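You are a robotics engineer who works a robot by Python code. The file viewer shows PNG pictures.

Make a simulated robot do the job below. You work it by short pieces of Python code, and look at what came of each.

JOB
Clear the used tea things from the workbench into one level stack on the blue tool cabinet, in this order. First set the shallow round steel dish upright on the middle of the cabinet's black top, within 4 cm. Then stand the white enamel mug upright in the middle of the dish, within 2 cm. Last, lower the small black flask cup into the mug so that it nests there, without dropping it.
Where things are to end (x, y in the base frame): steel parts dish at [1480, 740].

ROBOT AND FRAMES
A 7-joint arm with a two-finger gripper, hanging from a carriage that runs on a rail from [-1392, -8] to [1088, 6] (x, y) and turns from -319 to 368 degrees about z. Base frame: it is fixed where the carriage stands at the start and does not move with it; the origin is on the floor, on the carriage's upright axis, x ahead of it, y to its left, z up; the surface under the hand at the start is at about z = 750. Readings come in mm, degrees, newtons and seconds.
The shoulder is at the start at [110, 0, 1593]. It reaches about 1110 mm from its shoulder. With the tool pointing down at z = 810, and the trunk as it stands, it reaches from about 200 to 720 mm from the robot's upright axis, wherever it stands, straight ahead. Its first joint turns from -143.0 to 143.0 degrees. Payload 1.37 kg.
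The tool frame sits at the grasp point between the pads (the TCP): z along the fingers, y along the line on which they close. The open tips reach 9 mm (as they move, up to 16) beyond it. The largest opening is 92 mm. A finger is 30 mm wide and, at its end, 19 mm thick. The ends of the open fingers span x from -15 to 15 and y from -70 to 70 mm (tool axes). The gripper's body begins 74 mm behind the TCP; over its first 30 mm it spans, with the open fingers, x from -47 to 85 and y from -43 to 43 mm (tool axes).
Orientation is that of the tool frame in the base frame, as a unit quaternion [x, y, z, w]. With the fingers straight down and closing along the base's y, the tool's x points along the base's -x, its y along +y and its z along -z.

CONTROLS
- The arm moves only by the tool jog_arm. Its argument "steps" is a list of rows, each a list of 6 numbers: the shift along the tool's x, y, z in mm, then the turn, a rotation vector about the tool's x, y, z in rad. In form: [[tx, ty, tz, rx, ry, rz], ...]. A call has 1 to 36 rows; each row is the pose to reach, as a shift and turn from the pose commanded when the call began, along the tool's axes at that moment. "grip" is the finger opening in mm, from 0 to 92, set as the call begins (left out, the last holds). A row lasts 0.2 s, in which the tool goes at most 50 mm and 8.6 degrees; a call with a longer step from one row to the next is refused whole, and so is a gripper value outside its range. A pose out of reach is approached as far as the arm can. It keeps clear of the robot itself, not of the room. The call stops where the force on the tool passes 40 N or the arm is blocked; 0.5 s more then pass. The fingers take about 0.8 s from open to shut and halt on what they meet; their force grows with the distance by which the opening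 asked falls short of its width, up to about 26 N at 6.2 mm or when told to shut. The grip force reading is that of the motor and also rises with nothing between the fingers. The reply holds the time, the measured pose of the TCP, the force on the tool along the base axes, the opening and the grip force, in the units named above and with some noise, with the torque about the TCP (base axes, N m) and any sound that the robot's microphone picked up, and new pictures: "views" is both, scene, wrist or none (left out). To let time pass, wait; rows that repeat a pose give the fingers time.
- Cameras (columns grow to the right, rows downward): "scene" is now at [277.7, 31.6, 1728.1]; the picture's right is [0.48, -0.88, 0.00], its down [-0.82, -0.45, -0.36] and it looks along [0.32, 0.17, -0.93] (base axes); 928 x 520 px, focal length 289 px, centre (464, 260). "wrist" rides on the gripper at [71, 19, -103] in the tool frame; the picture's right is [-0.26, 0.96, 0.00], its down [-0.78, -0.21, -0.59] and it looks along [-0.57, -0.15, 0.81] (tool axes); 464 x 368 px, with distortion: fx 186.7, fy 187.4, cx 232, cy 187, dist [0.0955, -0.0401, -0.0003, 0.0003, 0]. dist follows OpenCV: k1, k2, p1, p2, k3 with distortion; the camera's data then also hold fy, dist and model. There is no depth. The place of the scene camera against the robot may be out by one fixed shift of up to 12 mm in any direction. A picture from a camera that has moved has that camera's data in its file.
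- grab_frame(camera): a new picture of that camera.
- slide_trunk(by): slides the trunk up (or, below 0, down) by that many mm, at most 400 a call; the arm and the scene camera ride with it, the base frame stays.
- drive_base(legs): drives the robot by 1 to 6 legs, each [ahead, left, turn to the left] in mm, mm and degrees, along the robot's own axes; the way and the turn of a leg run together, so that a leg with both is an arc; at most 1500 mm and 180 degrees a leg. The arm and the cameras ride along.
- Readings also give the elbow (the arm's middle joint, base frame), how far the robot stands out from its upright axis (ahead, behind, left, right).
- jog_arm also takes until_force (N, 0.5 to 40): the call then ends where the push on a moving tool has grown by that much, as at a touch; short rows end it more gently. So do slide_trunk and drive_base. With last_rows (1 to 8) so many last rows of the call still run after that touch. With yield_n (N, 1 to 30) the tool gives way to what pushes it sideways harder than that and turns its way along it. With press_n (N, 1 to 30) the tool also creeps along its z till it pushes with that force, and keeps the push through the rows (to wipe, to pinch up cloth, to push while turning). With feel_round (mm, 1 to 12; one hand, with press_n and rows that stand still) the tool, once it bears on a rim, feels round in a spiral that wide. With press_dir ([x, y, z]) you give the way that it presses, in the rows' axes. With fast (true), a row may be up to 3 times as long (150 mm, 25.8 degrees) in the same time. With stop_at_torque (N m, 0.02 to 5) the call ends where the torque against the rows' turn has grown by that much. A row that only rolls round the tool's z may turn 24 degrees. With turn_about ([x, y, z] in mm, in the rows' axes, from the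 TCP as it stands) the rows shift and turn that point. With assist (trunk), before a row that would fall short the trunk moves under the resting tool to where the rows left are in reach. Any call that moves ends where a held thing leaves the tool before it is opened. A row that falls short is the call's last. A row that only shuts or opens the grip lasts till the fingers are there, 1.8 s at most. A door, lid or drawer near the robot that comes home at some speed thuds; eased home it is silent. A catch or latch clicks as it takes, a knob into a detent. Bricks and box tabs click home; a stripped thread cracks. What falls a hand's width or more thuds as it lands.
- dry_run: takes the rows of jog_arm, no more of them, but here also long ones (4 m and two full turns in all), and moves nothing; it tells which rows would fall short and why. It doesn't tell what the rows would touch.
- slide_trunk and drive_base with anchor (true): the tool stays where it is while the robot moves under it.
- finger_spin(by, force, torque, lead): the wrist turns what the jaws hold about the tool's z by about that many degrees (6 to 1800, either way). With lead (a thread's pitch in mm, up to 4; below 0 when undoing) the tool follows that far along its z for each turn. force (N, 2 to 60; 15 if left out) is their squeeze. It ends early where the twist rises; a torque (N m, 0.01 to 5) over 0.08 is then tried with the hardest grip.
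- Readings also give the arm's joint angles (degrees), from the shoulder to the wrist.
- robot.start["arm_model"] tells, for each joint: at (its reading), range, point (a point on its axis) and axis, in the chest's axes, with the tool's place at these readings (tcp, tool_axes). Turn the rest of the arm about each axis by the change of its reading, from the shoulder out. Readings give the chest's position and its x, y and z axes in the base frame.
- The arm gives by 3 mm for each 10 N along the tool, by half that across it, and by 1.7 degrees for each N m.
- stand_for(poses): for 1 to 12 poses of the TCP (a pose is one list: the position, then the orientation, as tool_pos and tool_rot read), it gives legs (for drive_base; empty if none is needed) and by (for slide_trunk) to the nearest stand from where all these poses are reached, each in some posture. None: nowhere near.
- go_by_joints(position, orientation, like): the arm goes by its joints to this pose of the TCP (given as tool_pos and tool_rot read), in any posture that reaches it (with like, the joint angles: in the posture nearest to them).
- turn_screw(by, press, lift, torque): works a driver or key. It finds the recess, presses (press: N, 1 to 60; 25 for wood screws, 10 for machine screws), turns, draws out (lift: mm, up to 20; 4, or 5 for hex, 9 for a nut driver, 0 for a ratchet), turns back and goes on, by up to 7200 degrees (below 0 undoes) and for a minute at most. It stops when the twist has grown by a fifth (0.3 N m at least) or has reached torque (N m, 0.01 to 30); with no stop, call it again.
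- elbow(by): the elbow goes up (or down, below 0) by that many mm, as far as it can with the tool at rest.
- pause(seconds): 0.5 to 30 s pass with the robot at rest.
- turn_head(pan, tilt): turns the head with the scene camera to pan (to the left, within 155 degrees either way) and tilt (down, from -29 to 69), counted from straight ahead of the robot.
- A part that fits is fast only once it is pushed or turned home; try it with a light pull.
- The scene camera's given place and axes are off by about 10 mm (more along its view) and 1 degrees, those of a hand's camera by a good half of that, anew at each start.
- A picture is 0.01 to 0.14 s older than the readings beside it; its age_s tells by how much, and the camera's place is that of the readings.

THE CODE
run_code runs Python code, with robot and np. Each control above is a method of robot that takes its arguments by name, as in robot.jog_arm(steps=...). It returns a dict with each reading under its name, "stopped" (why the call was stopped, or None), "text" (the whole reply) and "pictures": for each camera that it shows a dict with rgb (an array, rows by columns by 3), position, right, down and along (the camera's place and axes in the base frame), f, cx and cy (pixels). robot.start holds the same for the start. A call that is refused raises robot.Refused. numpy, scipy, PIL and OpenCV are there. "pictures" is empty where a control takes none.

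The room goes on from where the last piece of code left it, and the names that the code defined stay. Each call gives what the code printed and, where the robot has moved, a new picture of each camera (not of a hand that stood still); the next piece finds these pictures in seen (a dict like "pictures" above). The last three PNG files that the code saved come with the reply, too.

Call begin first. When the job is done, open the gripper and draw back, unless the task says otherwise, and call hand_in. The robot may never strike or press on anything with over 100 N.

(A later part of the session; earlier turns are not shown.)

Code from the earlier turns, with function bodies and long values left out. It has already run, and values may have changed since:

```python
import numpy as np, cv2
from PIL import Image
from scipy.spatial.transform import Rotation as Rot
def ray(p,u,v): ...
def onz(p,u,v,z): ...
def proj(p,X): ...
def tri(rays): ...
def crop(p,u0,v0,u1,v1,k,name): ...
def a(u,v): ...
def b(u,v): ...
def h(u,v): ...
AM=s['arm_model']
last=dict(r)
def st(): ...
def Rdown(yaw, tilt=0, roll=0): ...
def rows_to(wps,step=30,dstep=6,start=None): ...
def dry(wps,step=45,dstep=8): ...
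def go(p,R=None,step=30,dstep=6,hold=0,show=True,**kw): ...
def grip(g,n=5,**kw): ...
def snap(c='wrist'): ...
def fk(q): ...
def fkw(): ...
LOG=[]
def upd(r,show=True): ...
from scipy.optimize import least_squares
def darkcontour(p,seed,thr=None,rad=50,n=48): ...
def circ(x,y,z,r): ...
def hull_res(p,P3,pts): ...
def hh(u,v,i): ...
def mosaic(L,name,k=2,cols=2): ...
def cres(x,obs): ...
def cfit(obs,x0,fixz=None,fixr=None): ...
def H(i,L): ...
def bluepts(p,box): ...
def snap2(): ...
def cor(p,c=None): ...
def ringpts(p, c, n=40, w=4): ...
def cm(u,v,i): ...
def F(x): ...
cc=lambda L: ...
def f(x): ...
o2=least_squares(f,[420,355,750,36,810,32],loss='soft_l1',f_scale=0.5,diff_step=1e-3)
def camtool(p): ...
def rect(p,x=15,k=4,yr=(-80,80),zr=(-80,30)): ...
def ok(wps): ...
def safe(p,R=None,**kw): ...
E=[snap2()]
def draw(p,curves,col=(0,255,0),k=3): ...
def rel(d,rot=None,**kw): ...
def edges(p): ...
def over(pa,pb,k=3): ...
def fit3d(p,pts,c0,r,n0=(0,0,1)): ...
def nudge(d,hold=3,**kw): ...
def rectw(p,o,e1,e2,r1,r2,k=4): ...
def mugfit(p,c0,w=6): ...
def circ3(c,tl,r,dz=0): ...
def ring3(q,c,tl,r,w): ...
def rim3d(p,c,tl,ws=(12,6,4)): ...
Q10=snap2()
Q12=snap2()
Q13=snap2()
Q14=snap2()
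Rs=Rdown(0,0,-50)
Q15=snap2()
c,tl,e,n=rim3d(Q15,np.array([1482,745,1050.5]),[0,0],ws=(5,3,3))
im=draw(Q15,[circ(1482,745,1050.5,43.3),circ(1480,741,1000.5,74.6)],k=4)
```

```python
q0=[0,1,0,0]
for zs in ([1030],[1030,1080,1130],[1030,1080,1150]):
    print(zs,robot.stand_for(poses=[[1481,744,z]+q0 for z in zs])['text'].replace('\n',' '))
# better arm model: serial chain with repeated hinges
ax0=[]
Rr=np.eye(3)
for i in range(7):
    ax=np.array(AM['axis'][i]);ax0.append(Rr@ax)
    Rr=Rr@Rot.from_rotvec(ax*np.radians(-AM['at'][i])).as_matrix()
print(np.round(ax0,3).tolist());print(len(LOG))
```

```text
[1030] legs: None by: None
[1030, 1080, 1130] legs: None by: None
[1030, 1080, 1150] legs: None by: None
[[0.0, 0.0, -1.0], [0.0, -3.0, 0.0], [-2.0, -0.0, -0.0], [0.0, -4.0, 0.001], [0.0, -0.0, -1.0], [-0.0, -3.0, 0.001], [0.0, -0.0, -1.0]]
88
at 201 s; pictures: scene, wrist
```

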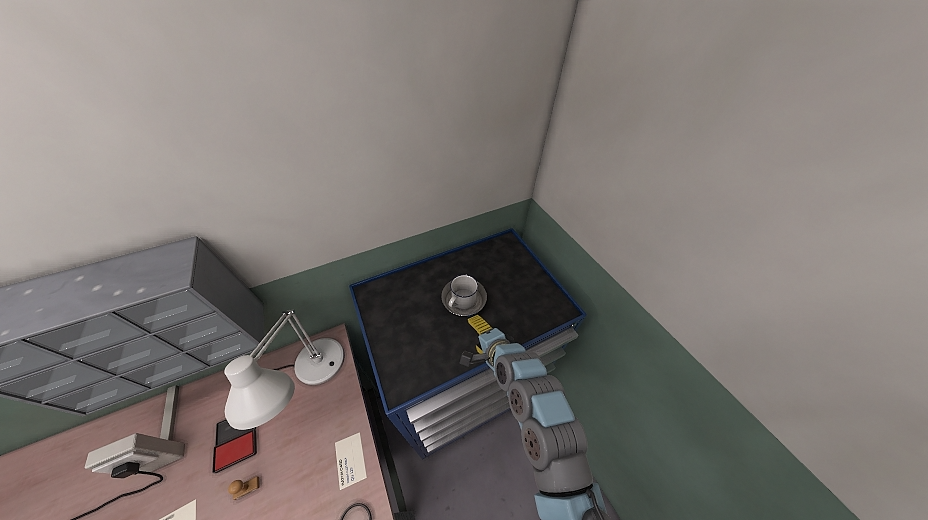

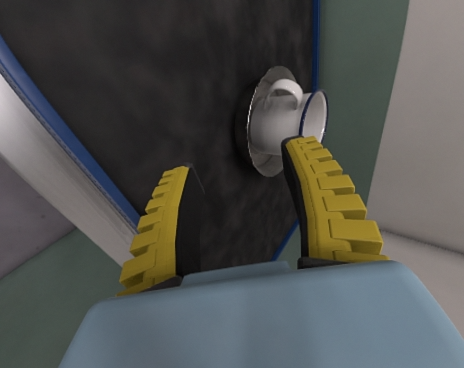

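```python
SEQ=[(0,[0,0,-1])]+[(1,[0,-1,0])]*3+[(2,[-1,0,0])]*2+[(3,[0,-1,0])]*4+[(4,[0,0,-1])]+[(5,[0,-1,0])]*3+[(6,[0,0,-1])]
def rotm(ax,a):
    x,y,z=ax;K=np.array([[0,-z,y],[z,0,-x],[-y,x,0.]]);return np.eye(3)+np.sin(a)*K+(1-np.cos(a))*K@K
def frames(q):
    Rr=np.eye(3);out=[]
    for j,ax in SEQ:
        Rr=Rr@rotm(ax,np.radians(q[j]));out.append(Rr)
    return out
A=[];B=[];Rerr=[]
T0=np.diag([-1.,1,-1])
for q,tp,tr,cp,ca,el in LOG:
    Cm=np.array(ca).T;Fr=frames(q)
    A.append(np.hstack(Fr));B.append(Cm.T@(np.array(tp)-cp)-[110,0,85])
    Rerr.append(np.degrees((Rot.from_matrix(Cm@Fr[-1]@T0).inv()*Rot.from_quat(tr)).magnitude()))
print('rot err',np.median(Rerr),np.max(Rerr))
A=np.vstack(A);B=np.concatenate(B)
prior=np.zeros((15,3));prior[:,2]=-68;prior[0]=[55,0,-140];prior[3,1]=37;prior[-1,2]=-153
Wt=np.tile([1/15,1/15,1/25],15);Wt[0]=1/50;Wt[2]=1/60
x=np.linalg.lstsq(np.vstack([A/1.5,np.diag(Wt)]),np.concatenate([B/1.5,Wt*prior.ravel()]),rcond=None)[0]
LV=x.reshape(15,3);print(LV);res=(A@x-B).reshape(-1,3);print(np.std(res,0),np.abs(res).max())
def FK(q):
    Fr=frames(q);p=np.array([110.,0,85]);P=[p]
    for Rr,v in zip(Fr,LV): p=p+Rr@v;P.append(p)
    return p,Fr[-1]@T0,np.array(P)
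LIM=np.array(AM['range'])
def IK(p,R,base,head,cz,q0,w=0.002,margin=0):
    Cm=Rot.from_euler('z',head,degrees=True).as_matrix();pl=Cm.T@(np.array(p,float)-[base[0],base[1],cz]);Rl=Cm.T@R.as_matrix()
    def f(q):
        pp,Rr,_=FK(q)
        return np.concatenate([pp-pl,Rot.from_matrix(Rl.T@Rr).as_rotvec()*300,w*(q-q0)])
    lo,hi=LIM[:,0]+margin,LIM[:,1]-margin
    o=least_squares(f,np.clip(q0,lo+.01,hi-.01),bounds=(lo,hi))
    return o.x,np.linalg.norm(o.fun[:3]),np.linalg.norm(o.fun[3:6])/300*57.3
print(last['chest position'])
for cz in (1500,1450,1400,1350,1300,1250):
    for z in (1040,1125):
        print(cz,z,[ (lambda t:(t[0].round(0).tolist(),round(t[1],1),round(t[2],1)))(IK([1481,744,z],Rdown(0),(1086,6),62,cz,np.array(q0_,float))) for q0_ in ([0,25,0,5,0,-32,60],)])
```

```text
rot err 0.1943919798745059 0.3806397466966099
[[   3.3   -9.   -90.7]
 [  -2.5   -9.   -60.9]
 [  -1.7   -9.   -71.5]
 [   0.2   28.   -65.6]
 [   0.2   -1.4  -69.8]
 [   0.2    0.2  -63.6]
 [   0.9    0.2  -79.1]
 [   1.3    0.2  -67.5]
 [   1.8    0.2  -56.5]
 [  -1.     0.2  -67.2]
 [  -0.1   -0.1  -67.2]
 [   0.3   -0.1  -68.7]
 [  -0.3   -0.1  -69.5]
 [  -1.    -0.1  -63.4]
 [   0.2    0.6 -148.4]]
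[1.3 0.8 1.1] 3.254676072273753
[1077.5, 7.5, 1564.0]
1500 1040 [([0.0, 28.0, -0.0, 1.0, -0.0, -28.0, 62.0], np.float64(8.4), np.float64(1.3))]
1500 1125 [([0.0, 30.0, -0.0, 1.0, 0.0, -31.0, 62.0], np.float64(0.7), np.float64(0.1))]
1450 1040 [([0.0, 29.0, -0.0, 1.0, -0.0, -30.0, 62.0], np.float64(3.1), np.float64(0.5))]
1450 1125 [([-0.0, 30.0, 0.0, 3.0, -0.0, -35.0, 62.0], np.float64(0.0), np.float64(0.0))]
1400 1040 [([0.0, 31.0, -0.0, 1.0, 0.0, -32.0, 62.0], np.float64(0.0), np.float64(0.0))]
1400 1125 [([-0.0, 32.0, 0.0, 2.0, -0.0, -36.0, 62.0], np.float64(0.0), np.float64(0.0))]
1350 1040 [([-0.0, 31.0, 0.0, 3.0, -0.0, -35.0, 62.0], np.float64(0.0), np.float64(0.0))]
1350 1125 [([0.0, 35.0, -0.0, 1.0, 0.0, -36.0, 62.0], np.float64(2.2), np.float64(0.4))]
1300 1040 [([0.0, 34.0, -0.0, 1.0, 0.0, -35.0, 62.0], np.float64(0.1), np.float64(0.0))]
1300 1125 [([0.0, 36.0, -0.0, 1.0, 0.0, -37.0, 62.0], np.float64(6.8), np.float64(1.1))]
1250 1040 [([0.0, 35.0, -0.0, 1.0, 0.0, -36.0, 62.0], np.float64(3.3), np.float64(0.6))]
1250 1125 [([0.0, 37.0, -0.0, 2.0, 0.0, -39.0, 62.0], np.float64(13.7), np.float64(2.2))]
at 201 s; pictures: none, as the robot has not moved
```

```python
safe([1480,480,1100],Rdown(0,0,-40),step=20)
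upd(robot.slide_trunk(by=60,anchor=True))
upd(robot.drive_base(legs=[[0,0,-54.8]],anchor=True))
safe([1500,320,1080],Rdown(0,0,-35),step=20)
upd(robot.drive_base(legs=[[-1020,0,0]]))
r=upd(robot.turn_head(pan=65,tilt=62),show=False)
```

```text
t 202.8 pos [1480.5  476.5 1099.1] z [-0.001, 0.645, -0.765] x [-1.0, 0.003, 0.003] F [-0.2, -0.2, 0.0] M [0.02, 0.01, -0.01] open 61.1 1.7 stop None
   q [13.5, 3.1, 28.1, 29.7, 78.6, -25.5, 69.2] elbow [1407.5, 105.2, 1238.2] base [1075.7, 4.1, 54.8] trunk [-482.0, 99.0]
   >> joints allow a turn about the tool's z of: [130.0, -240.0]
t 204.4 pos [1480.7  476.6 1099.3] z [-0.001, 0.645, -0.765] x [-1.0, 0.003, 0.003] F [-0.1, -0.2, 0.8] M [-0.02, -0.01, 0.0] open 61.1 1.1 stop None
   q [7.2, 1.4, 27.5, 27.3, 75.6, -22.9, 63.0] elbow [1387.9, 105.6, 1268.8] base [1075.7, 4.1, 54.8] trunk [-542.0, 39.0]
t 212.6 pos [1480.9  476.6 1100.1] z [0.004, 0.643, -0.766] x [-1.0, 0.006, 0.0] F [-0.2, -0.4, 0.3] M [-0.03, 0.02, 0.0] open 61.1 2.4 stop None
   q [-52.0, 3.1, 13.4, 27.8, 47.6, -27.2, 65.9] elbow [1391.2, 114.1, 1229.0] base [1077.8, 7.0, -0.2] trunk [-542.0, 39.0]
t 214.7 pos [1502.3  320.8 1079.7] z [0.003, 0.578, -0.816] x [-1.0, -0.001, -0.004] F [0.0, -0.4, 0.6] M [0.01, -0.04, -0.02] open 61.1 1.7 stop None
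   q [-30.1, -0.3, 17.8, 31.3, 61.6, -29.3, 56.5] elbow [1379.8, -12.8, 1229.3] base [1077.8, 7.0, -0.2] trunk [-542.0, 39.0]
   >> joints allow a turn about the tool's z of: [180.0, -230.0]
t 219.8 pos [ 485.1  313.2 1079.7] z [0.004, 0.576, -0.817] x [-1.0, 0.001, -0.004] F [0.5, 0.9, 0.0] M [0.02, -0.07, -0.01] open 61.1 2.3 stop None
   q [-30.2, -0.3, 17.8, 31.3, 61.5, -29.3, 56.5] elbow [361.5, -17.3, 1228.3] base [61.6, 0.2, -0.4] trunk [-542.0, 39.0]
at 221 s; pictures: scene, wrist
```

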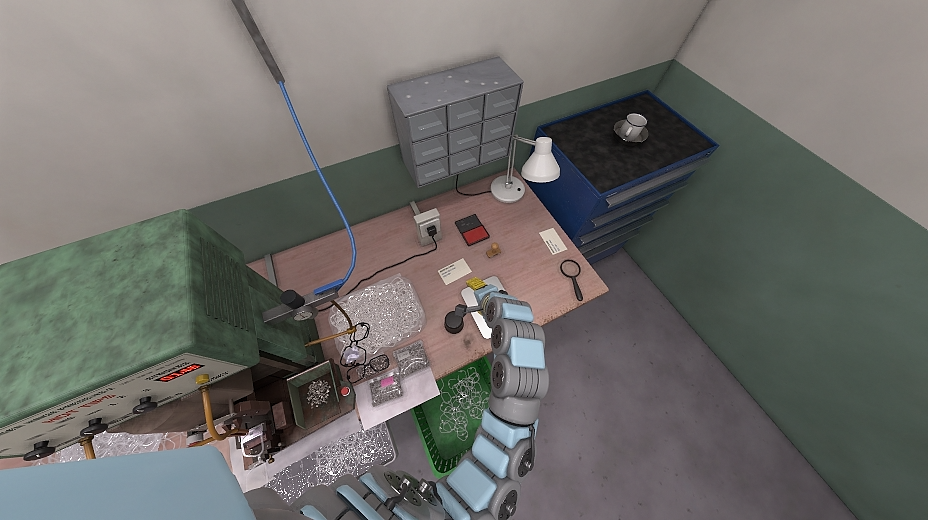

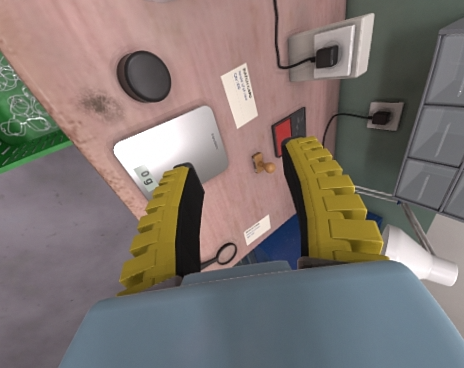

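```python
upd(robot.slide_trunk(by=-100))
print(ok([([425,352,880],Rdown(0)),([425,352,798],Rdown(0)),([425,352,850],Rdown(0)),([425,256,850],Rdown(0)),([425,256,798],Rdown(0))]))
safe([425,352,870],Rdown(0),step=15,dstep=4,hold=3,grip=92)
K1=snap2()
def cupfit(views,x0,fix=(2,3,4,5)):
    x0=np.array(x0,float);free=[i for i in range(6) if i not in fix]
    def f(v):
        x=x0.copy();x[free]=v
        P=np.vstack([circ(x[0],x[1],x[2],x[3]),circ(x[0],x[1],x[4],x[5])])
        return np.concatenate([hull_res(cor(p),P,c) for p,c in views])
    o=least_squares(f,x0[free],loss='soft_l1',f_scale=0.5,diff_step=1e-3)
    x=x0.copy();x[free]=o.x;return x,np.median(abs(o.fun))
CUP=o2.x.copy()
sd=proj(cor(K1),[CUP[0],CUP[1],785])[0]
x,e=cupfit([(K1,darkcontour(K1,sd,rad=60))],CUP);print(x,e)
mosaic([draw(K1,[circ(x[0],x[1],x[2],x[3]),circ(x[0],x[1],x[4],x[5])],k=3)],'a.png',k=1,cols=1)
```

```text
t 223.2 pos [485.9 313.4 981.6] z [0.004, 0.578, -0.816] x [-1.0, 0.001, -0.004] F [-0.7, 0.2, -1.0] M [0.01, -0.03, 0.02] open 61.1 1.7 stop None
   q [-30.2, -0.3, 17.9, 31.3, 61.7, -29.3, 56.6] elbow [364.0, -19.7, 1127.9] base [61.9, 0.3, -0.4] trunk [-442.0, 139.0]
True
t 225.8 pos [425.3 350.4 868.4] z [0.0, 0.004, -1.0] x [-1.0, 0.0, 0.0] F [0.3, 0.8, 0.2] M [0.0, -0.01, 0.02] open 91.9 0.0 stop None
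   q [-68.2, 2.5, 17.1, 25.3, 35.6, -35.5, 74.1] elbow [360.7, 132.2, 1118.6] base [61.8, 0.3, -0.4] trunk [-442.0, 139.0]
   >> mean force: [0.07, -0.18, -0.52]
   >> joints allow a turn about the tool's z of: [140.0, -250.0]
[424.2 354.1 750.1  37.5 810.6  33.2] 0.22722854165321696
at 226 s; pictures: scene, wrist, a.png
```

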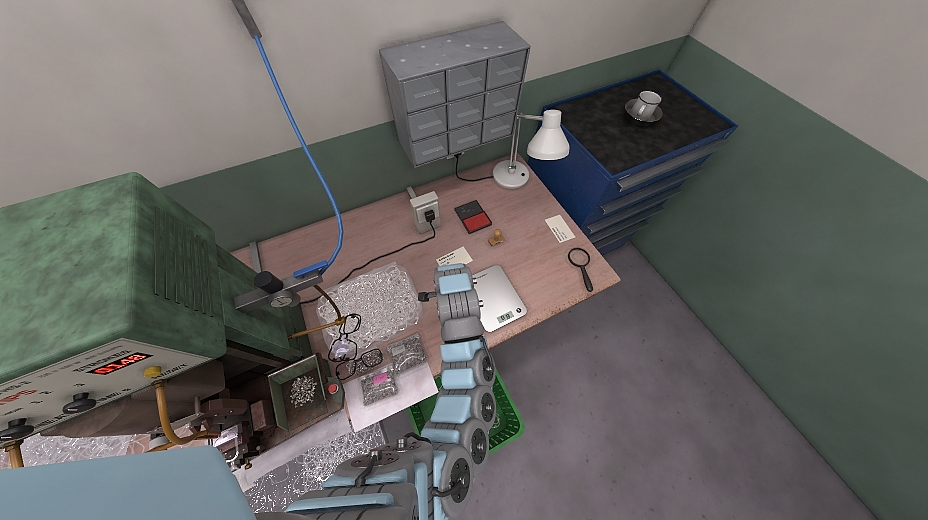

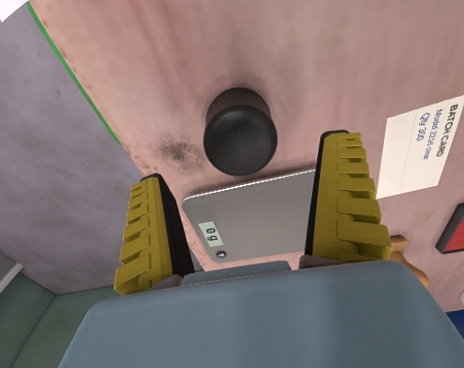

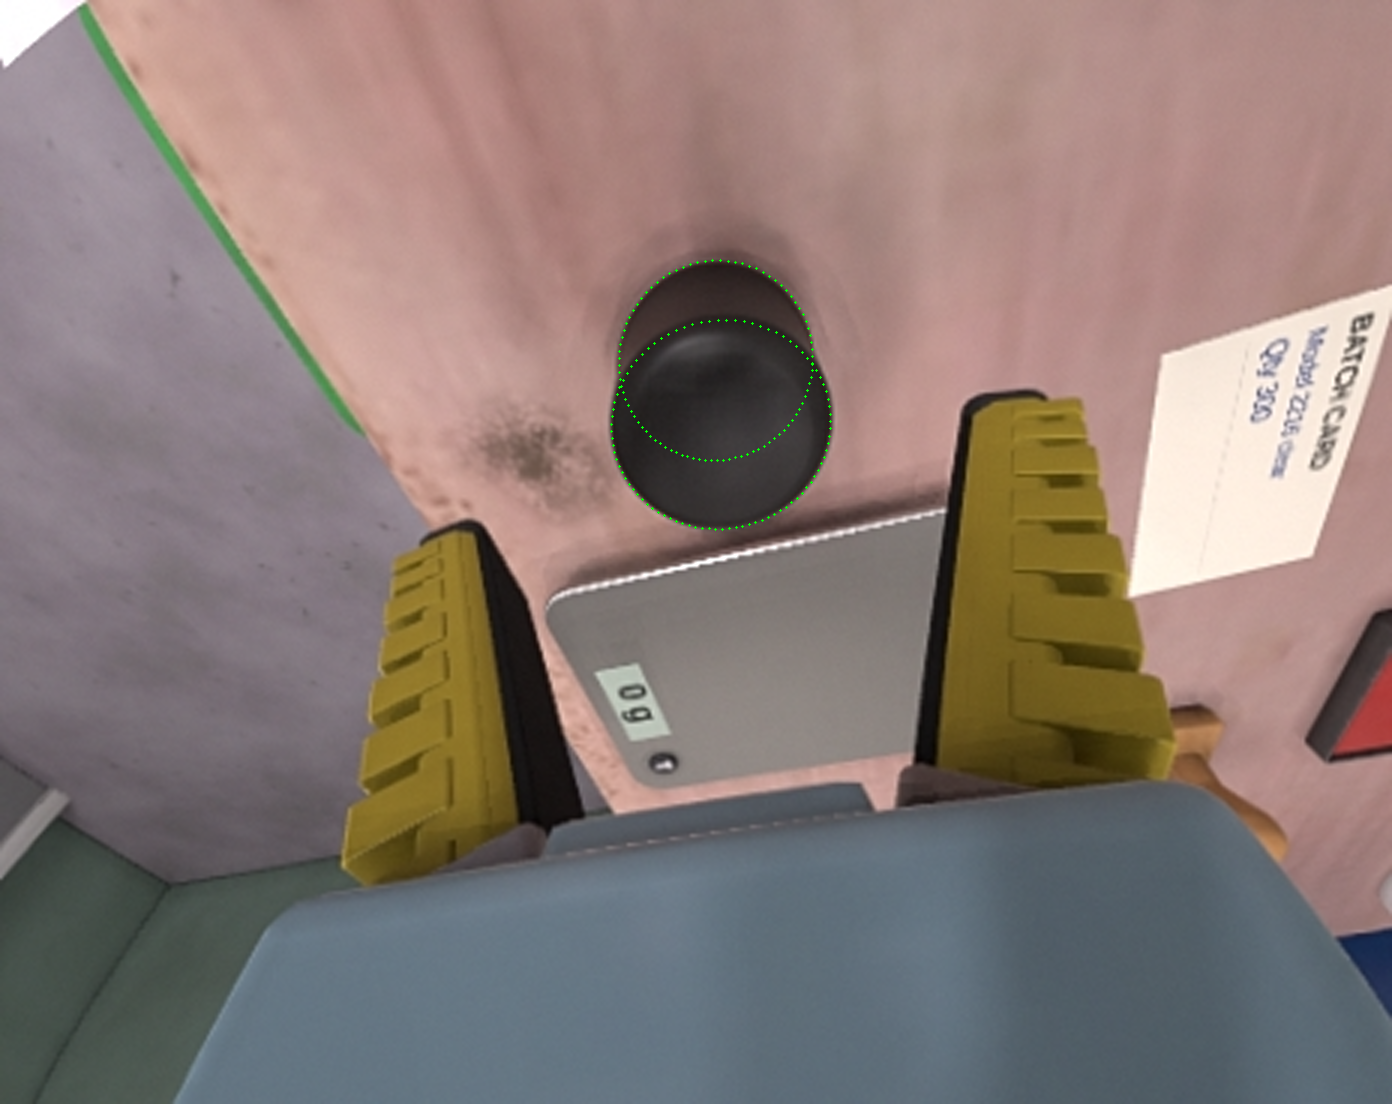

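```python
safe([424.5,353.3,803],Rdown(0),step=5,until_force=3,hold=2,grip=84)
for g in (76,72,68,64):
    r=upd(robot.jog_arm(steps=[[0]*6]*3,grip=g),show=False);print(g,r['opening'],r['grasp_force'],r['mean force'])
K2=snap2()
mosaic([K2['rgb'],cv2.resize(rect(K2,x=15,k=4,yr=(-70,70),zr=(-60,50)),(464,368))],'a.png',k=2)
```

```text
t 229.2 pos [424.1 353.9 802.5] z [-0.002, -0.0, -1.0] x [-1.0, -0.002, 0.002] F [0.0, 0.1, -1.4] M [0.04, 0.0, 0.06] open 84.3 0.4 stop None
   q [-74.0, 2.9, 15.8, 21.0, 31.2, -31.2, 70.3] elbow [348.5, 144.1, 1096.9] base [61.9, 0.3, -0.4] trunk [-442.0, 139.0]
   >> mean force: [0.19, -0.09, 0.03]
   >> joints allow a turn about the tool's z of: [130.0, -250.0]
   >> mean force: [-0.13, 0.05, 0.16]
   >> joints allow a turn about the tool's z of: [130.0, -250.0]
76 76.1 1.2 [-0.13, 0.05, 0.16]
   >> mean force: [-0.11, 0.09, 0.22]
   >> joints allow a turn about the tool's z of: [130.0, -250.0]
72 72.7 1.9 [-0.11, 0.09, 0.22]
   >> mean force: [0.26, 0.0, -0.01]
   >> joints allow a turn about the tool's z of: [130.0, -250.0]
68 72.3 13.3 [0.26, 0.0, -0.01]
   >> mean force: [-0.09, -0.03, -0.02]
   >> joints allow a turn about the tool's z of: [130.0, -250.0]
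64 72.3 22.9 [-0.09, -0.03, -0.02]
at 233 s; pictures: scene, wrist, a.png
```

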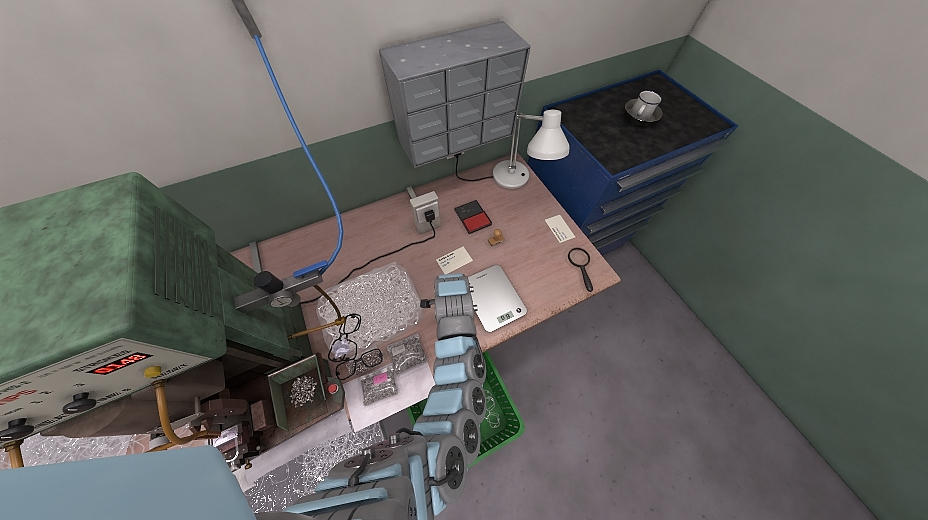

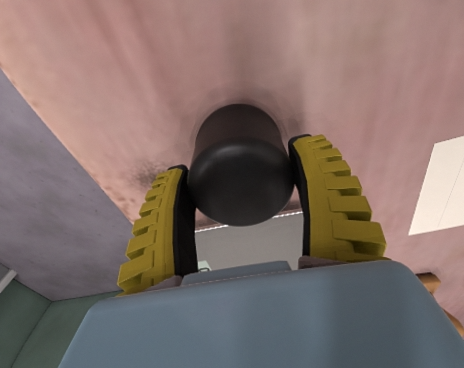

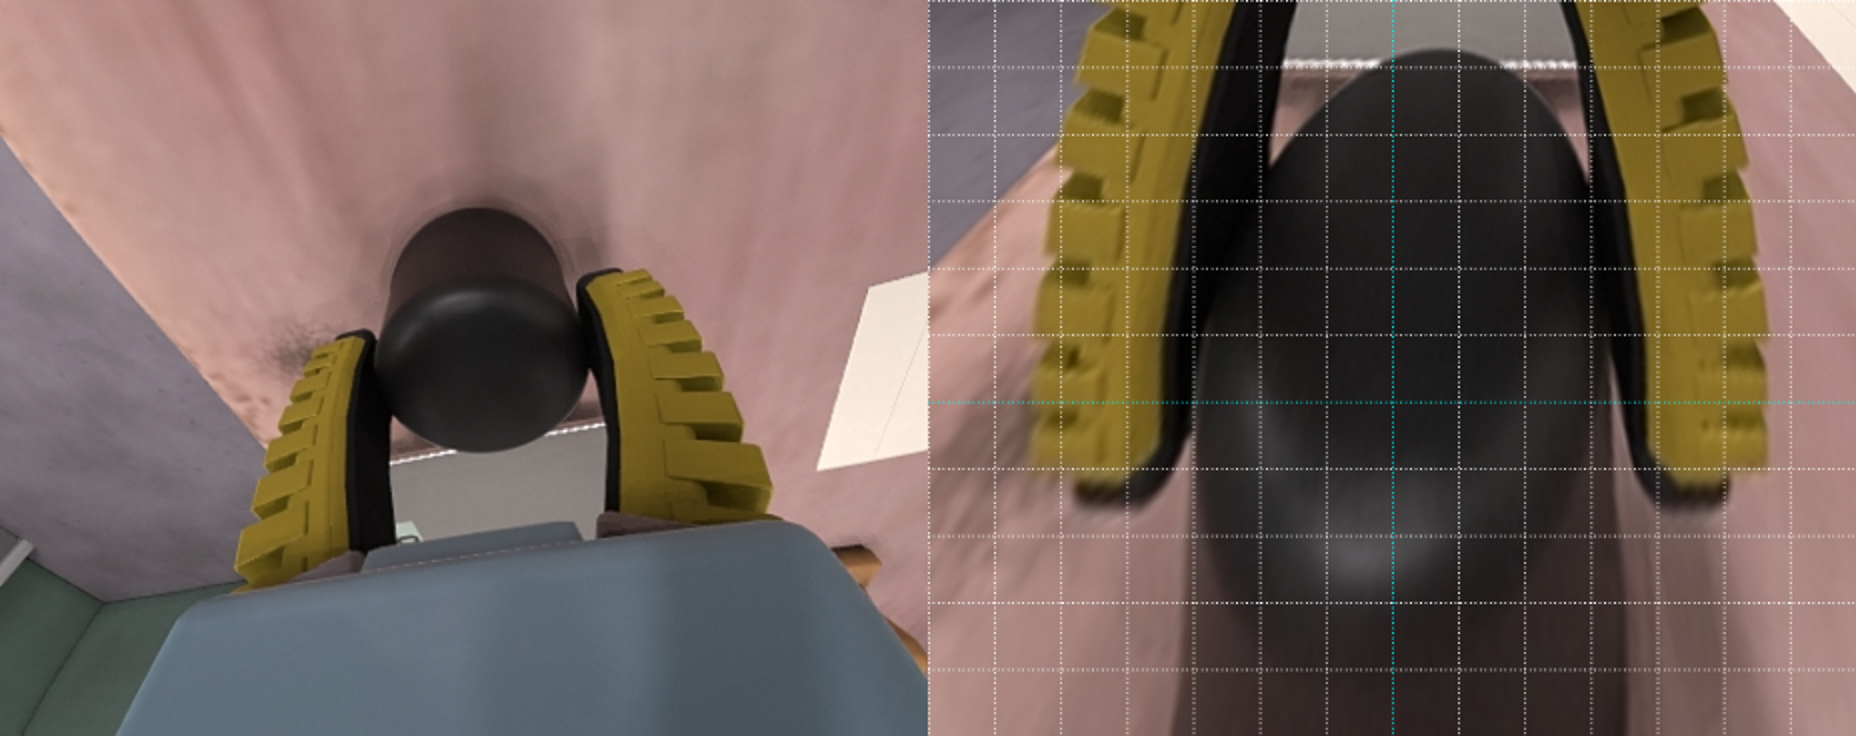

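```python
print('edge',[onz(cor(K1),*b(*q),750) for q in [(95,10),(230,235),(425,520)]],[onz(cor(E[2]),*hh(*q,2),750) for q in [(252,740),(350,935),(440,1120)]])
rel([0,0,15],step=3,hold=4)
K3=snap2()
safe([424.5,345,865],Rdown(0),step=10)
upd(robot.drive_base(legs=[[350,0,0]]))
safe([785,262,835],Rdown(0),step=10,hold=3)
K4=snap2()
mosaic([over(K2,K3,2),over(K3,K4,2)],'a.png',k=1)
```

```text
edge [array([283.5, 209.1, 750. ]), array([342.3, 208. , 750. ]), array([457.1, 209.4, 750. ])] [array([674. , 197.4, 750. ]), array([734.5, 203. , 750. ]), array([844. , 211.3, 750. ])]
t 235.3 pos [424.1 353.9 817.5] z [-0.002, -0.0, -1.0] x [-1.0, -0.002, 0.002] F [0.4, -0.2, -0.5] M [0.01, 0.02, -0.03] open 72.3 23.2 stop None
   q [-72.5, 2.8, 15.9, 22.0, 31.6, -32.3, 71.0] elbow [352.4, 139.5, 1100.3] base [61.9, 0.3, -0.4] trunk [-442.0, 139.0]
   >> mean force: [0.19, -0.15, -0.28]
   >> joints allow a turn about the tool's z of: [130.0, -250.0]
t 236.9 pos [424.3 345.  863.4] z [-0.002, -0.0, -1.0] x [-1.0, -0.002, 0.002] F [-0.5, -0.1, 0.3] M [0.01, -0.03, 0.0] open 72.3 23.1 stop None
   q [-67.6, 2.4, 17.0, 25.3, 35.3, -35.4, 73.6] elbow [360.3, 125.6, 1119.7] base [61.9, 0.3, -0.4] trunk [-442.0, 139.0]
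   >> joints allow a turn about the tool's z of: [140.0, -250.0]
t 239.3 pos [774.  346.6 863.6] z [0.0, 0.0, -1.0] x [-1.0, -0.002, -0.0] F [-0.6, -0.4, 0.4] M [0.03, -0.01, -0.03] open 72.3 23.0 stop None
   q [-67.6, 2.4, 17.0, 25.3, 35.3, -35.4, 73.6] elbow [708.5, 129.0, 1118.8] base [411.8, -0.9, -0.6] trunk [-442.0, 139.0]
t 241.7 pos [783.6 262.7 835.8] z [-0.002, -0.0, -1.0] x [-1.0, -0.002, 0.002] F [0.5, -0.1, -0.6] M [-0.03, 0.02, 0.0] open 72.3 23.3 stop None
   q [-59.5, -0.9, 19.3, 26.8, 39.3, -33.6, 69.8] elbow [707.8, 49.8, 1110.1] base [412.3, -0.8, -0.6] trunk [-442.0, 139.0]
   >> mean force: [0.07, -0.35, -0.46]
   >> joints allow a turn about the tool's z of: [160.0, -250.0]
at 242 s; pictures: scene, wrist, a.png
```

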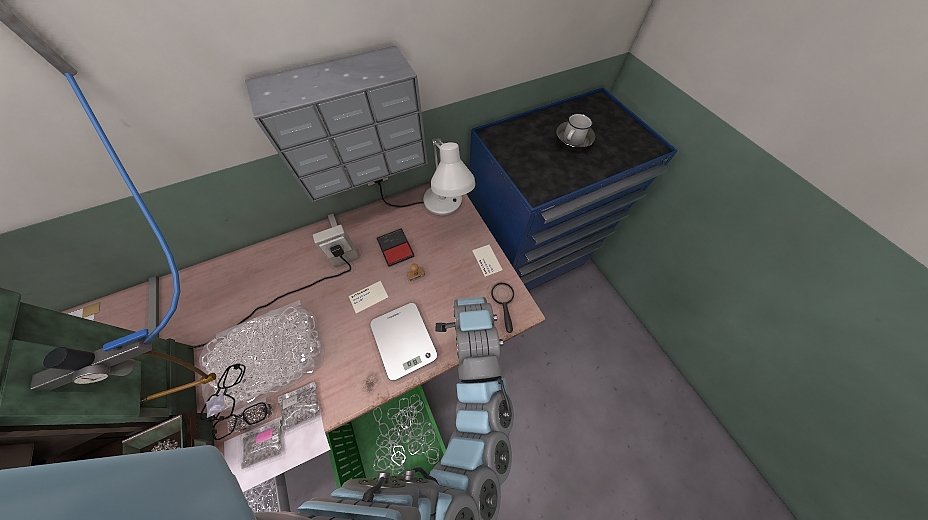

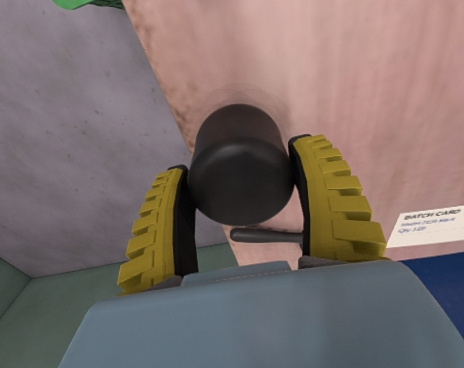

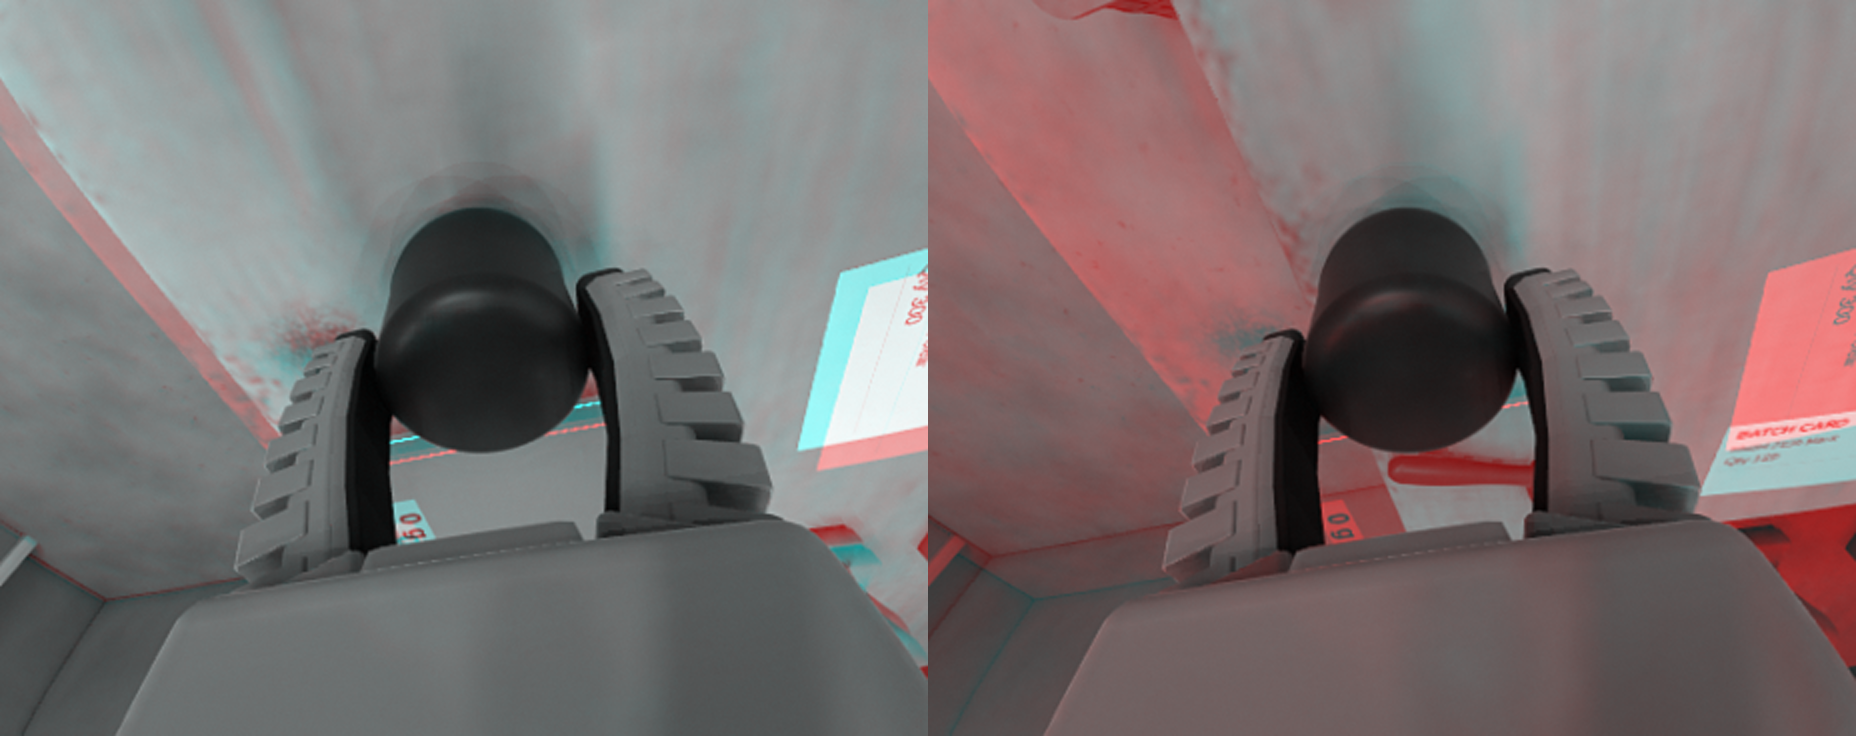

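```python
print('edge',[onz(cor(K4),*q,750) for q in [(123,2),(160,80),(192,150)]])
r=safe([785,260,808],Rdown(0),step=4,until_force=3)
r=safe([785,260,797],Rdown(0),step=0.8,until_force=2)
upd(robot.pause(seconds=1))
```

```text
edge [array([673.4, 207.1, 750. ]), array([722.4, 209.3, 750. ]), array([789.4, 211. , 750. ])]
t 243.6 pos [785.  260.6 807.7] z [-0.0, 0.002, -1.0] x [-1.0, -0.002, -0.0] F [0.1, 0.5, -1.5] M [-0.01, 0.0, -0.01] open 72.3 23.2 stop None
   q [-62.4, -0.9, 18.7, 25.1, 37.5, -31.8, 68.1] elbow [700.1, 53.4, 1096.8] base [412.3, -0.8, -0.6] trunk [-442.0, 139.0]
   >> joints allow a turn about the tool's z of: [160.0, -250.0]
t 245.9 pos [786.4 259.6 801.5] z [-0.002, -0.0, -1.0] x [-1.0, -0.002, 0.002] F [0.2, 0.4, 0.1] M [0.0, 0.02, 0.01] open 72.3 23.1 stop stopped in row 9: the force on the tool changed by as much as was asked; the commanded pose now lies on the row's line, as far along as the tool got
   q [-62.9, -0.9, 18.5, 24.7, 37.1, -31.4, 67.7] elbow [699.0, 51.1, 1095.2] base [412.3, -0.8, -0.6] trunk [-442.0, 139.0]
   >> joints allow a turn about the tool's z of: [160.0, -250.0]
   >> stopped in row 9: the force on the tool changed by as much as was asked; the commanded pose now lies on the row's line, as far along as the tool got
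t 246.9 pos [786.4 259.6 801.5] z [-0.002, -0.0, -1.0] x [-1.0, -0.002, 0.002] F [0.9, -0.7, -0.2] M [-0.01, 0.0, -0.04] open 72.3 22.9 stop None
   q [-62.9, -0.9, 18.5, 24.7, 37.1, -31.4, 67.7] elbow [699.0, 51.1, 1095.2] base [412.3, -0.8, -0.6] trunk [-442.0, 139.0]
   >> mean force: [-0.29, -0.12, 0.22]
at 247 s; pictures: scene, wrist
```

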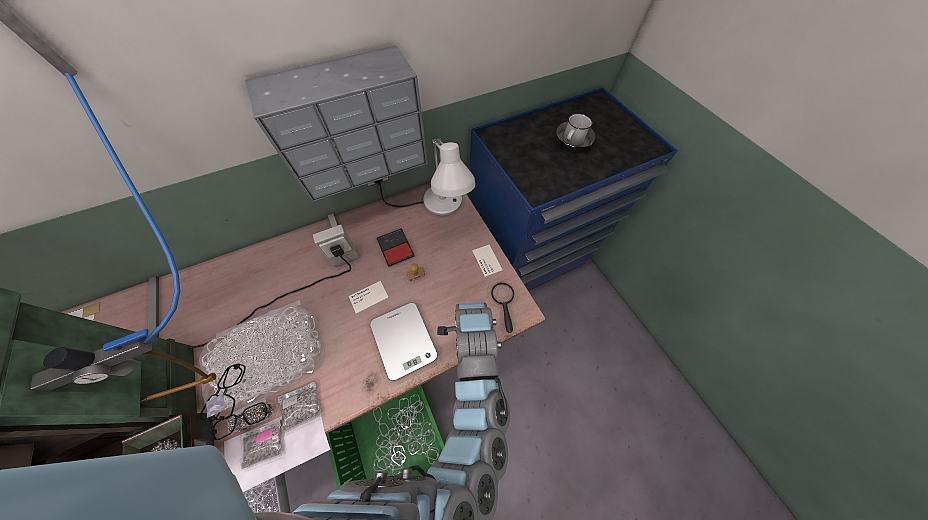

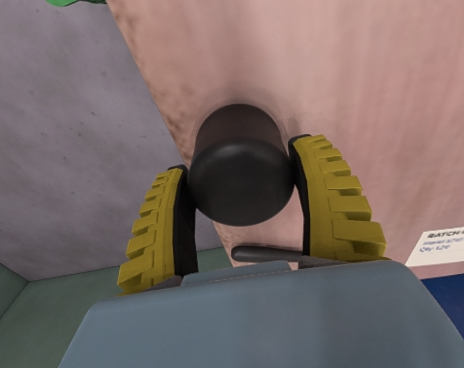

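```python
grip(76,n=3);grip(90,n=2)
safe([786,260,865],Rdown(0),step=10,hold=3)
K5=snap2()
sd=proj(cor(K5),[786,260,785])[0]
dc=darkcontour(K5,sd,rad=60)
x,e=cupfit([(K5,dc)],[786,260]+list(CUP[2:]));print(x,e);CUP2=x
Rup=Rot.from_matrix(np.array([[0,0,1.],[1,0,0],[0,1,0]]).T)   # columns x,y,z
print(Rup.as_matrix().round(2).tolist(),np.linalg.det(Rup.as_matrix()))
def Rh(roll): return Rup*Rot.from_euler('z',roll,degrees=True)
print(Rdown(0,0,-90).as_matrix().round(2).tolist(),Rh(-90).as_matrix().round(2).tolist())
for bx in (412,500):
  for cz in (1525,1425,1325):
    q=np.array([-10,-3,20,25,80,-15,10.])
    out=[]
    for P,ro_ in (([786,150,800],-90),([786,150,780],0),([786,258,780],0),([786,258,850],0),([786,258,850],-180),([786,258,780],-180)):
        qq,e1,e2=IK(P,Rh(ro_),(bx,0),0,cz,q,margin=2);out.append((qq.round(0).astype(int).tolist(),round(float(e1),1)))
    print(bx,cz,out)
```

```text
t 247.6 pos [786.4 259.6 801.5] z [0.0, 0.0, -1.0] x [-1.0, 0.01, 0.0] F [0.3, -0.3, 0.3] M [-0.01, -0.01, -0.01] open 76.9 1.5 stop None
   q [-62.8, -0.9, 18.4, 24.7, 36.9, -31.4, 68.1] elbow [701.9, 52.5, 1094.6] base [412.3, -0.8, -0.6] trunk [-442.0, 139.0]
   >> mean force: [0.24, 0.05, 0.49]
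   >> joints allow a turn about the tool's z of: [160.0, -250.0]
t 248.4 pos [786.3 259.6 801.5] z [0.0, 0.0, -1.0] x [-1.0, 0.01, 0.0] F [0.0, 0.0, 0.0] M [-0.02, 0.05, -0.01] open 90.0 0.6 stop None
   q [-62.8, -0.9, 18.4, 24.7, 36.9, -31.4, 68.1] elbow [701.9, 52.5, 1094.6] base [412.3, -0.8, -0.6] trunk [-442.0, 139.0]
   >> mean force: [0.11, 0.13, -0.12]
   >> joints allow a turn about the tool's z of: [160.0, -250.0]
t 250.5 pos [784.3 259.7 865.8] z [0.0, -0.002, -1.0] x [-1.0, 0.0, -0.0] F [-0.2, -0.2, -0.1] M [0.01, 0.02, 0.0] open 90.0 0.0 stop None
   q [-55.3, -0.8, 19.8, 28.6, 41.7, -35.5, 70.9] elbow [710.9, 45.5, 1118.5] base [412.3, -0.8, -0.6] trunk [-442.0, 139.0]
   >> mean force: [-0.16, 0.14, 0.22]
   >> joints allow a turn about the tool's z of: [160.0, -250.0]
[787.1 259.7 750.1  37.5 810.6  33.2] 0.2008997461792084
[[0.0, 1.0, 0.0], [0.0, 0.0, 1.0], [1.0, 0.0, 0.0]] 1.0
[[-1.0, 0.0, 0.0], [0.0, 0.0, 1.0], [0.0, 1.0, -0.0]] [[-1.0, 0.0, 0.0], [0.0, 0.0, 1.0], [0.0, 1.0, 0.0]]
412 1525 [([24, 8, 3, 0, 68, -35, -68], 7.3), ([24, 8, 2, 0, 68, -34, 22], 17.2), ([-2, 7, 3, -1, 91, -31, 20], 12.6), ([-2, 1, 4, 11, 97, -31, 47], 0.0), ([4, 1, 2, 11, 90, -32, -133], 0.0), ([-2, 7, 3, -1, 91, -31, -160], 13.1)]
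412 1425 [([10, -1, 9, 15, 100, -36, -32], 0.0), ([3, 0, 10, 13, 104, -35, 52], 0.0), ([-2, -1, 4, 14, 99, -31, 55], 0.0), ([-4, -3, 6, 20, 104, -30, 70], 0.0), ([5, -3, 3, 20, 94, -32, -108], 0.0), ([5, -1, 2, 15, 91, -32, -124], 0.0)]
412 1325 [([16, -3, 11, 22, 109, -35, -11], 0.0), ([4, -3, 15, 20, 118, -33, 72], 0.0), ([-4, -4, 8, 22, 107, -29, 76], 0.0), ([-6, -5, 12, 26, 114, -26, 88], 0.0), ([7, -5, 4, 27, 98, -31, -89], 0.0), ([5, -4, 3, 23, 96, -32, -102], 0.0)]
500 1525 [([7, 2, 8, 6, 90, -36, -63], 0.0), ([-70, -1, 12, -3, 162, -37, 18], 6.7), ([-1, 3, 3, 3, 92, -32, 21], 0.0), ([-2, -4, 4, 15, 98, -31, 48], 0.0), ([5, -4, 3, 15, 91, -32, -132], 0.0), ([5, 3, 2, 3, 87, -32, -159], 0.0)]
500 1425 [([13, -5, 11, 18, 104, -36, -34], 0.0), ([5, -4, 12, 16, 108, -35, 51], 0.0), ([-2, -5, 5, 18, 100, -30, 54], 0.0), ([-4, -8, 7, 23, 106, -29, 68], 0.0), ([6, -8, 4, 23, 97, -32, -111], 0.0), ([5, -5, 3, 18, 93, -32, -125], 0.0)]
500 1325 [([21, -7, 15, 25, 115, -35, -15], 0.0), ([6, -8, 19, 23, 125, -32, 68], 0.0), ([-5, -9, 9, 25, 109, -27, 73], 0.0), ([-6, -10, 15, 29, 118, -24, 83], 0.0), ([10, -10, 7, 30, 101, -31, -92], 0.0), ([7, -9, 5, 25, 98, -32, -105], 0.0)]
at 251 s; pictures: scene, wrist
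```

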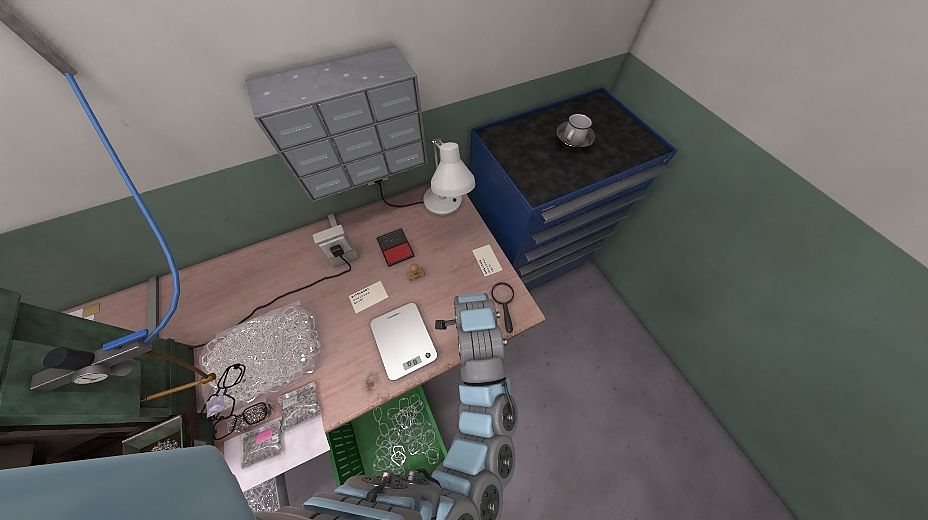

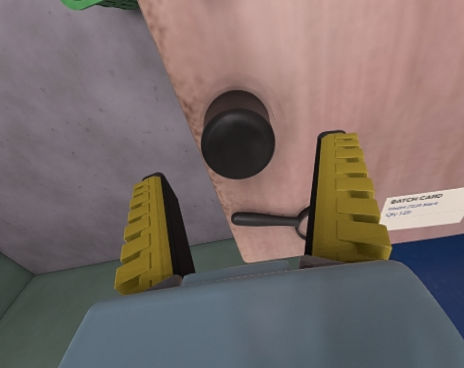

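```python
safe([786,220,890],Rdown(0,0,-25),step=15,dstep=4)
safe([786,170,880],Rdown(0,0,-60),step=15,dstep=5)
upd(robot.slide_trunk(by=-130,anchor=True))
safe([786,160,860],Rh(-90),step=15,dstep=5)
safe([786,160,850],Rh(0),step=15,dstep=8)
print(ok([([787,170,781],Rh(0)),([787,260,781],Rh(0)),([787,260,850],Rh(0)),([787,260,850],Rh(-90)),([787,260,850],Rh(-179.9)),([787,260,781],Rh(-180)),([787,170,781],Rh(-180))]))
safe([787,175,783],Rh(0),step=10,hold=3)
K6=snap2()
mosaic([draw(K6,[circ(*CUP2[:4]),circ(CUP2[0],CUP2[1],CUP2[4],CUP2[5])],k=3)],'a.png',k=1,cols=1)
```

```text
t 252.4 pos [787.4 218.9 890.1] z [0.003, 0.424, -0.906] x [-1.0, -0.003, -0.005] F [0.7, -0.3, 0.4] M [-0.02, 0.02, -0.02] open 90.0 0.1 stop None
   q [-29.6, -4.6, 24.3, 31.2, 61.9, -26.4, 54.8] elbow [663.9, -78.0, 1123.9] base [412.3, -0.8, -0.6] trunk [-442.0, 139.0]
   >> joints allow a turn about the tool's z of: [190.0, -230.0]
t 254.2 pos [785.1 172.2 880.6] z [-0.006, 0.868, -0.496] x [-1.0, -0.005, 0.004] F [-0.6, 0.5, -0.7] M [-0.01, -0.04, 0.02] open 90.0 0.9 stop None
   q [-10.1, -5.1, 18.5, 23.6, 98.6, -24.6, -4.5] elbow [585.8, -133.4, 1066.3] base [412.3, -0.8, -0.6] trunk [-442.0, 139.0]
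   >> joints allow a turn about the tool's z of: [180.0, -160.0]
t 256.8 pos [785.2 172.5 881.1] z [-0.007, 0.865, -0.502] x [-1.0, -0.004, 0.007] F [0.0, -0.3, 0.1] M [0.0, -0.03, -0.02] open 90.0 0.2 stop None
   q [4.8, -4.9, 27.0, 30.8, 108.5, -25.0, 16.2] elbow [586.7, -163.9, 1007.3] base [412.3, -0.8, -0.6] trunk [-312.0, 269.0]
t 258.7 pos [785.7 159.1 858.2] z [0.001, 1.0, 0.003] x [-1.0, 0.001, -0.001] F [-0.5, -0.8, 0.2] M [0.0, 0.01, 0.03] open 90.0 0.2 stop None
   q [9.3, -3.1, 12.3, 21.1, 112.1, -33.9, -15.0] elbow [565.7, -108.1, 916.4] base [412.3, -0.8, -0.6] trunk [-312.0, 269.0]
   >> joints allow a turn about the tool's z of: [200.0, -160.0]
t 261.5 pos [784.3 159.6 851.3] z [-0.004, 1.0, -0.004] x [-0.0, 0.004, 1.0] F [-0.3, 0.4, -0.1] M [0.02, 0.0, 0.01] open 90.0 0.1 stop None
   q [-4.2, -3.9, 17.4, 20.0, 125.5, -30.8, 70.3] elbow [576.5, -140.0, 930.0] base [412.3, -0.8, -0.6] trunk [-312.0, 269.0]
   >> joints allow a turn about the tool's z of: [110.0, -250.0]
True
t 263.8 pos [787.8 175.1 783. ] z [0.006, 1.0, 0.0] x [-0.002, 0.0, 1.0] F [-0.4, 0.3, -0.2] M [-0.02, 0.01, -0.02] open 90.0 0.1 stop None
   q [-7.9, -1.9, 13.1, 15.2, 117.5, -31.9, 58.3] elbow [593.9, -109.3, 901.9] base [412.3, -0.8, -0.6] trunk [-312.0, 269.0]
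   >> mean force: [0.6, -0.09, -0.38]
   >> joints allow a turn about the tool's z of: [120.0, -230.0]
at 264 s; pictures: scene, wrist, a.png
```

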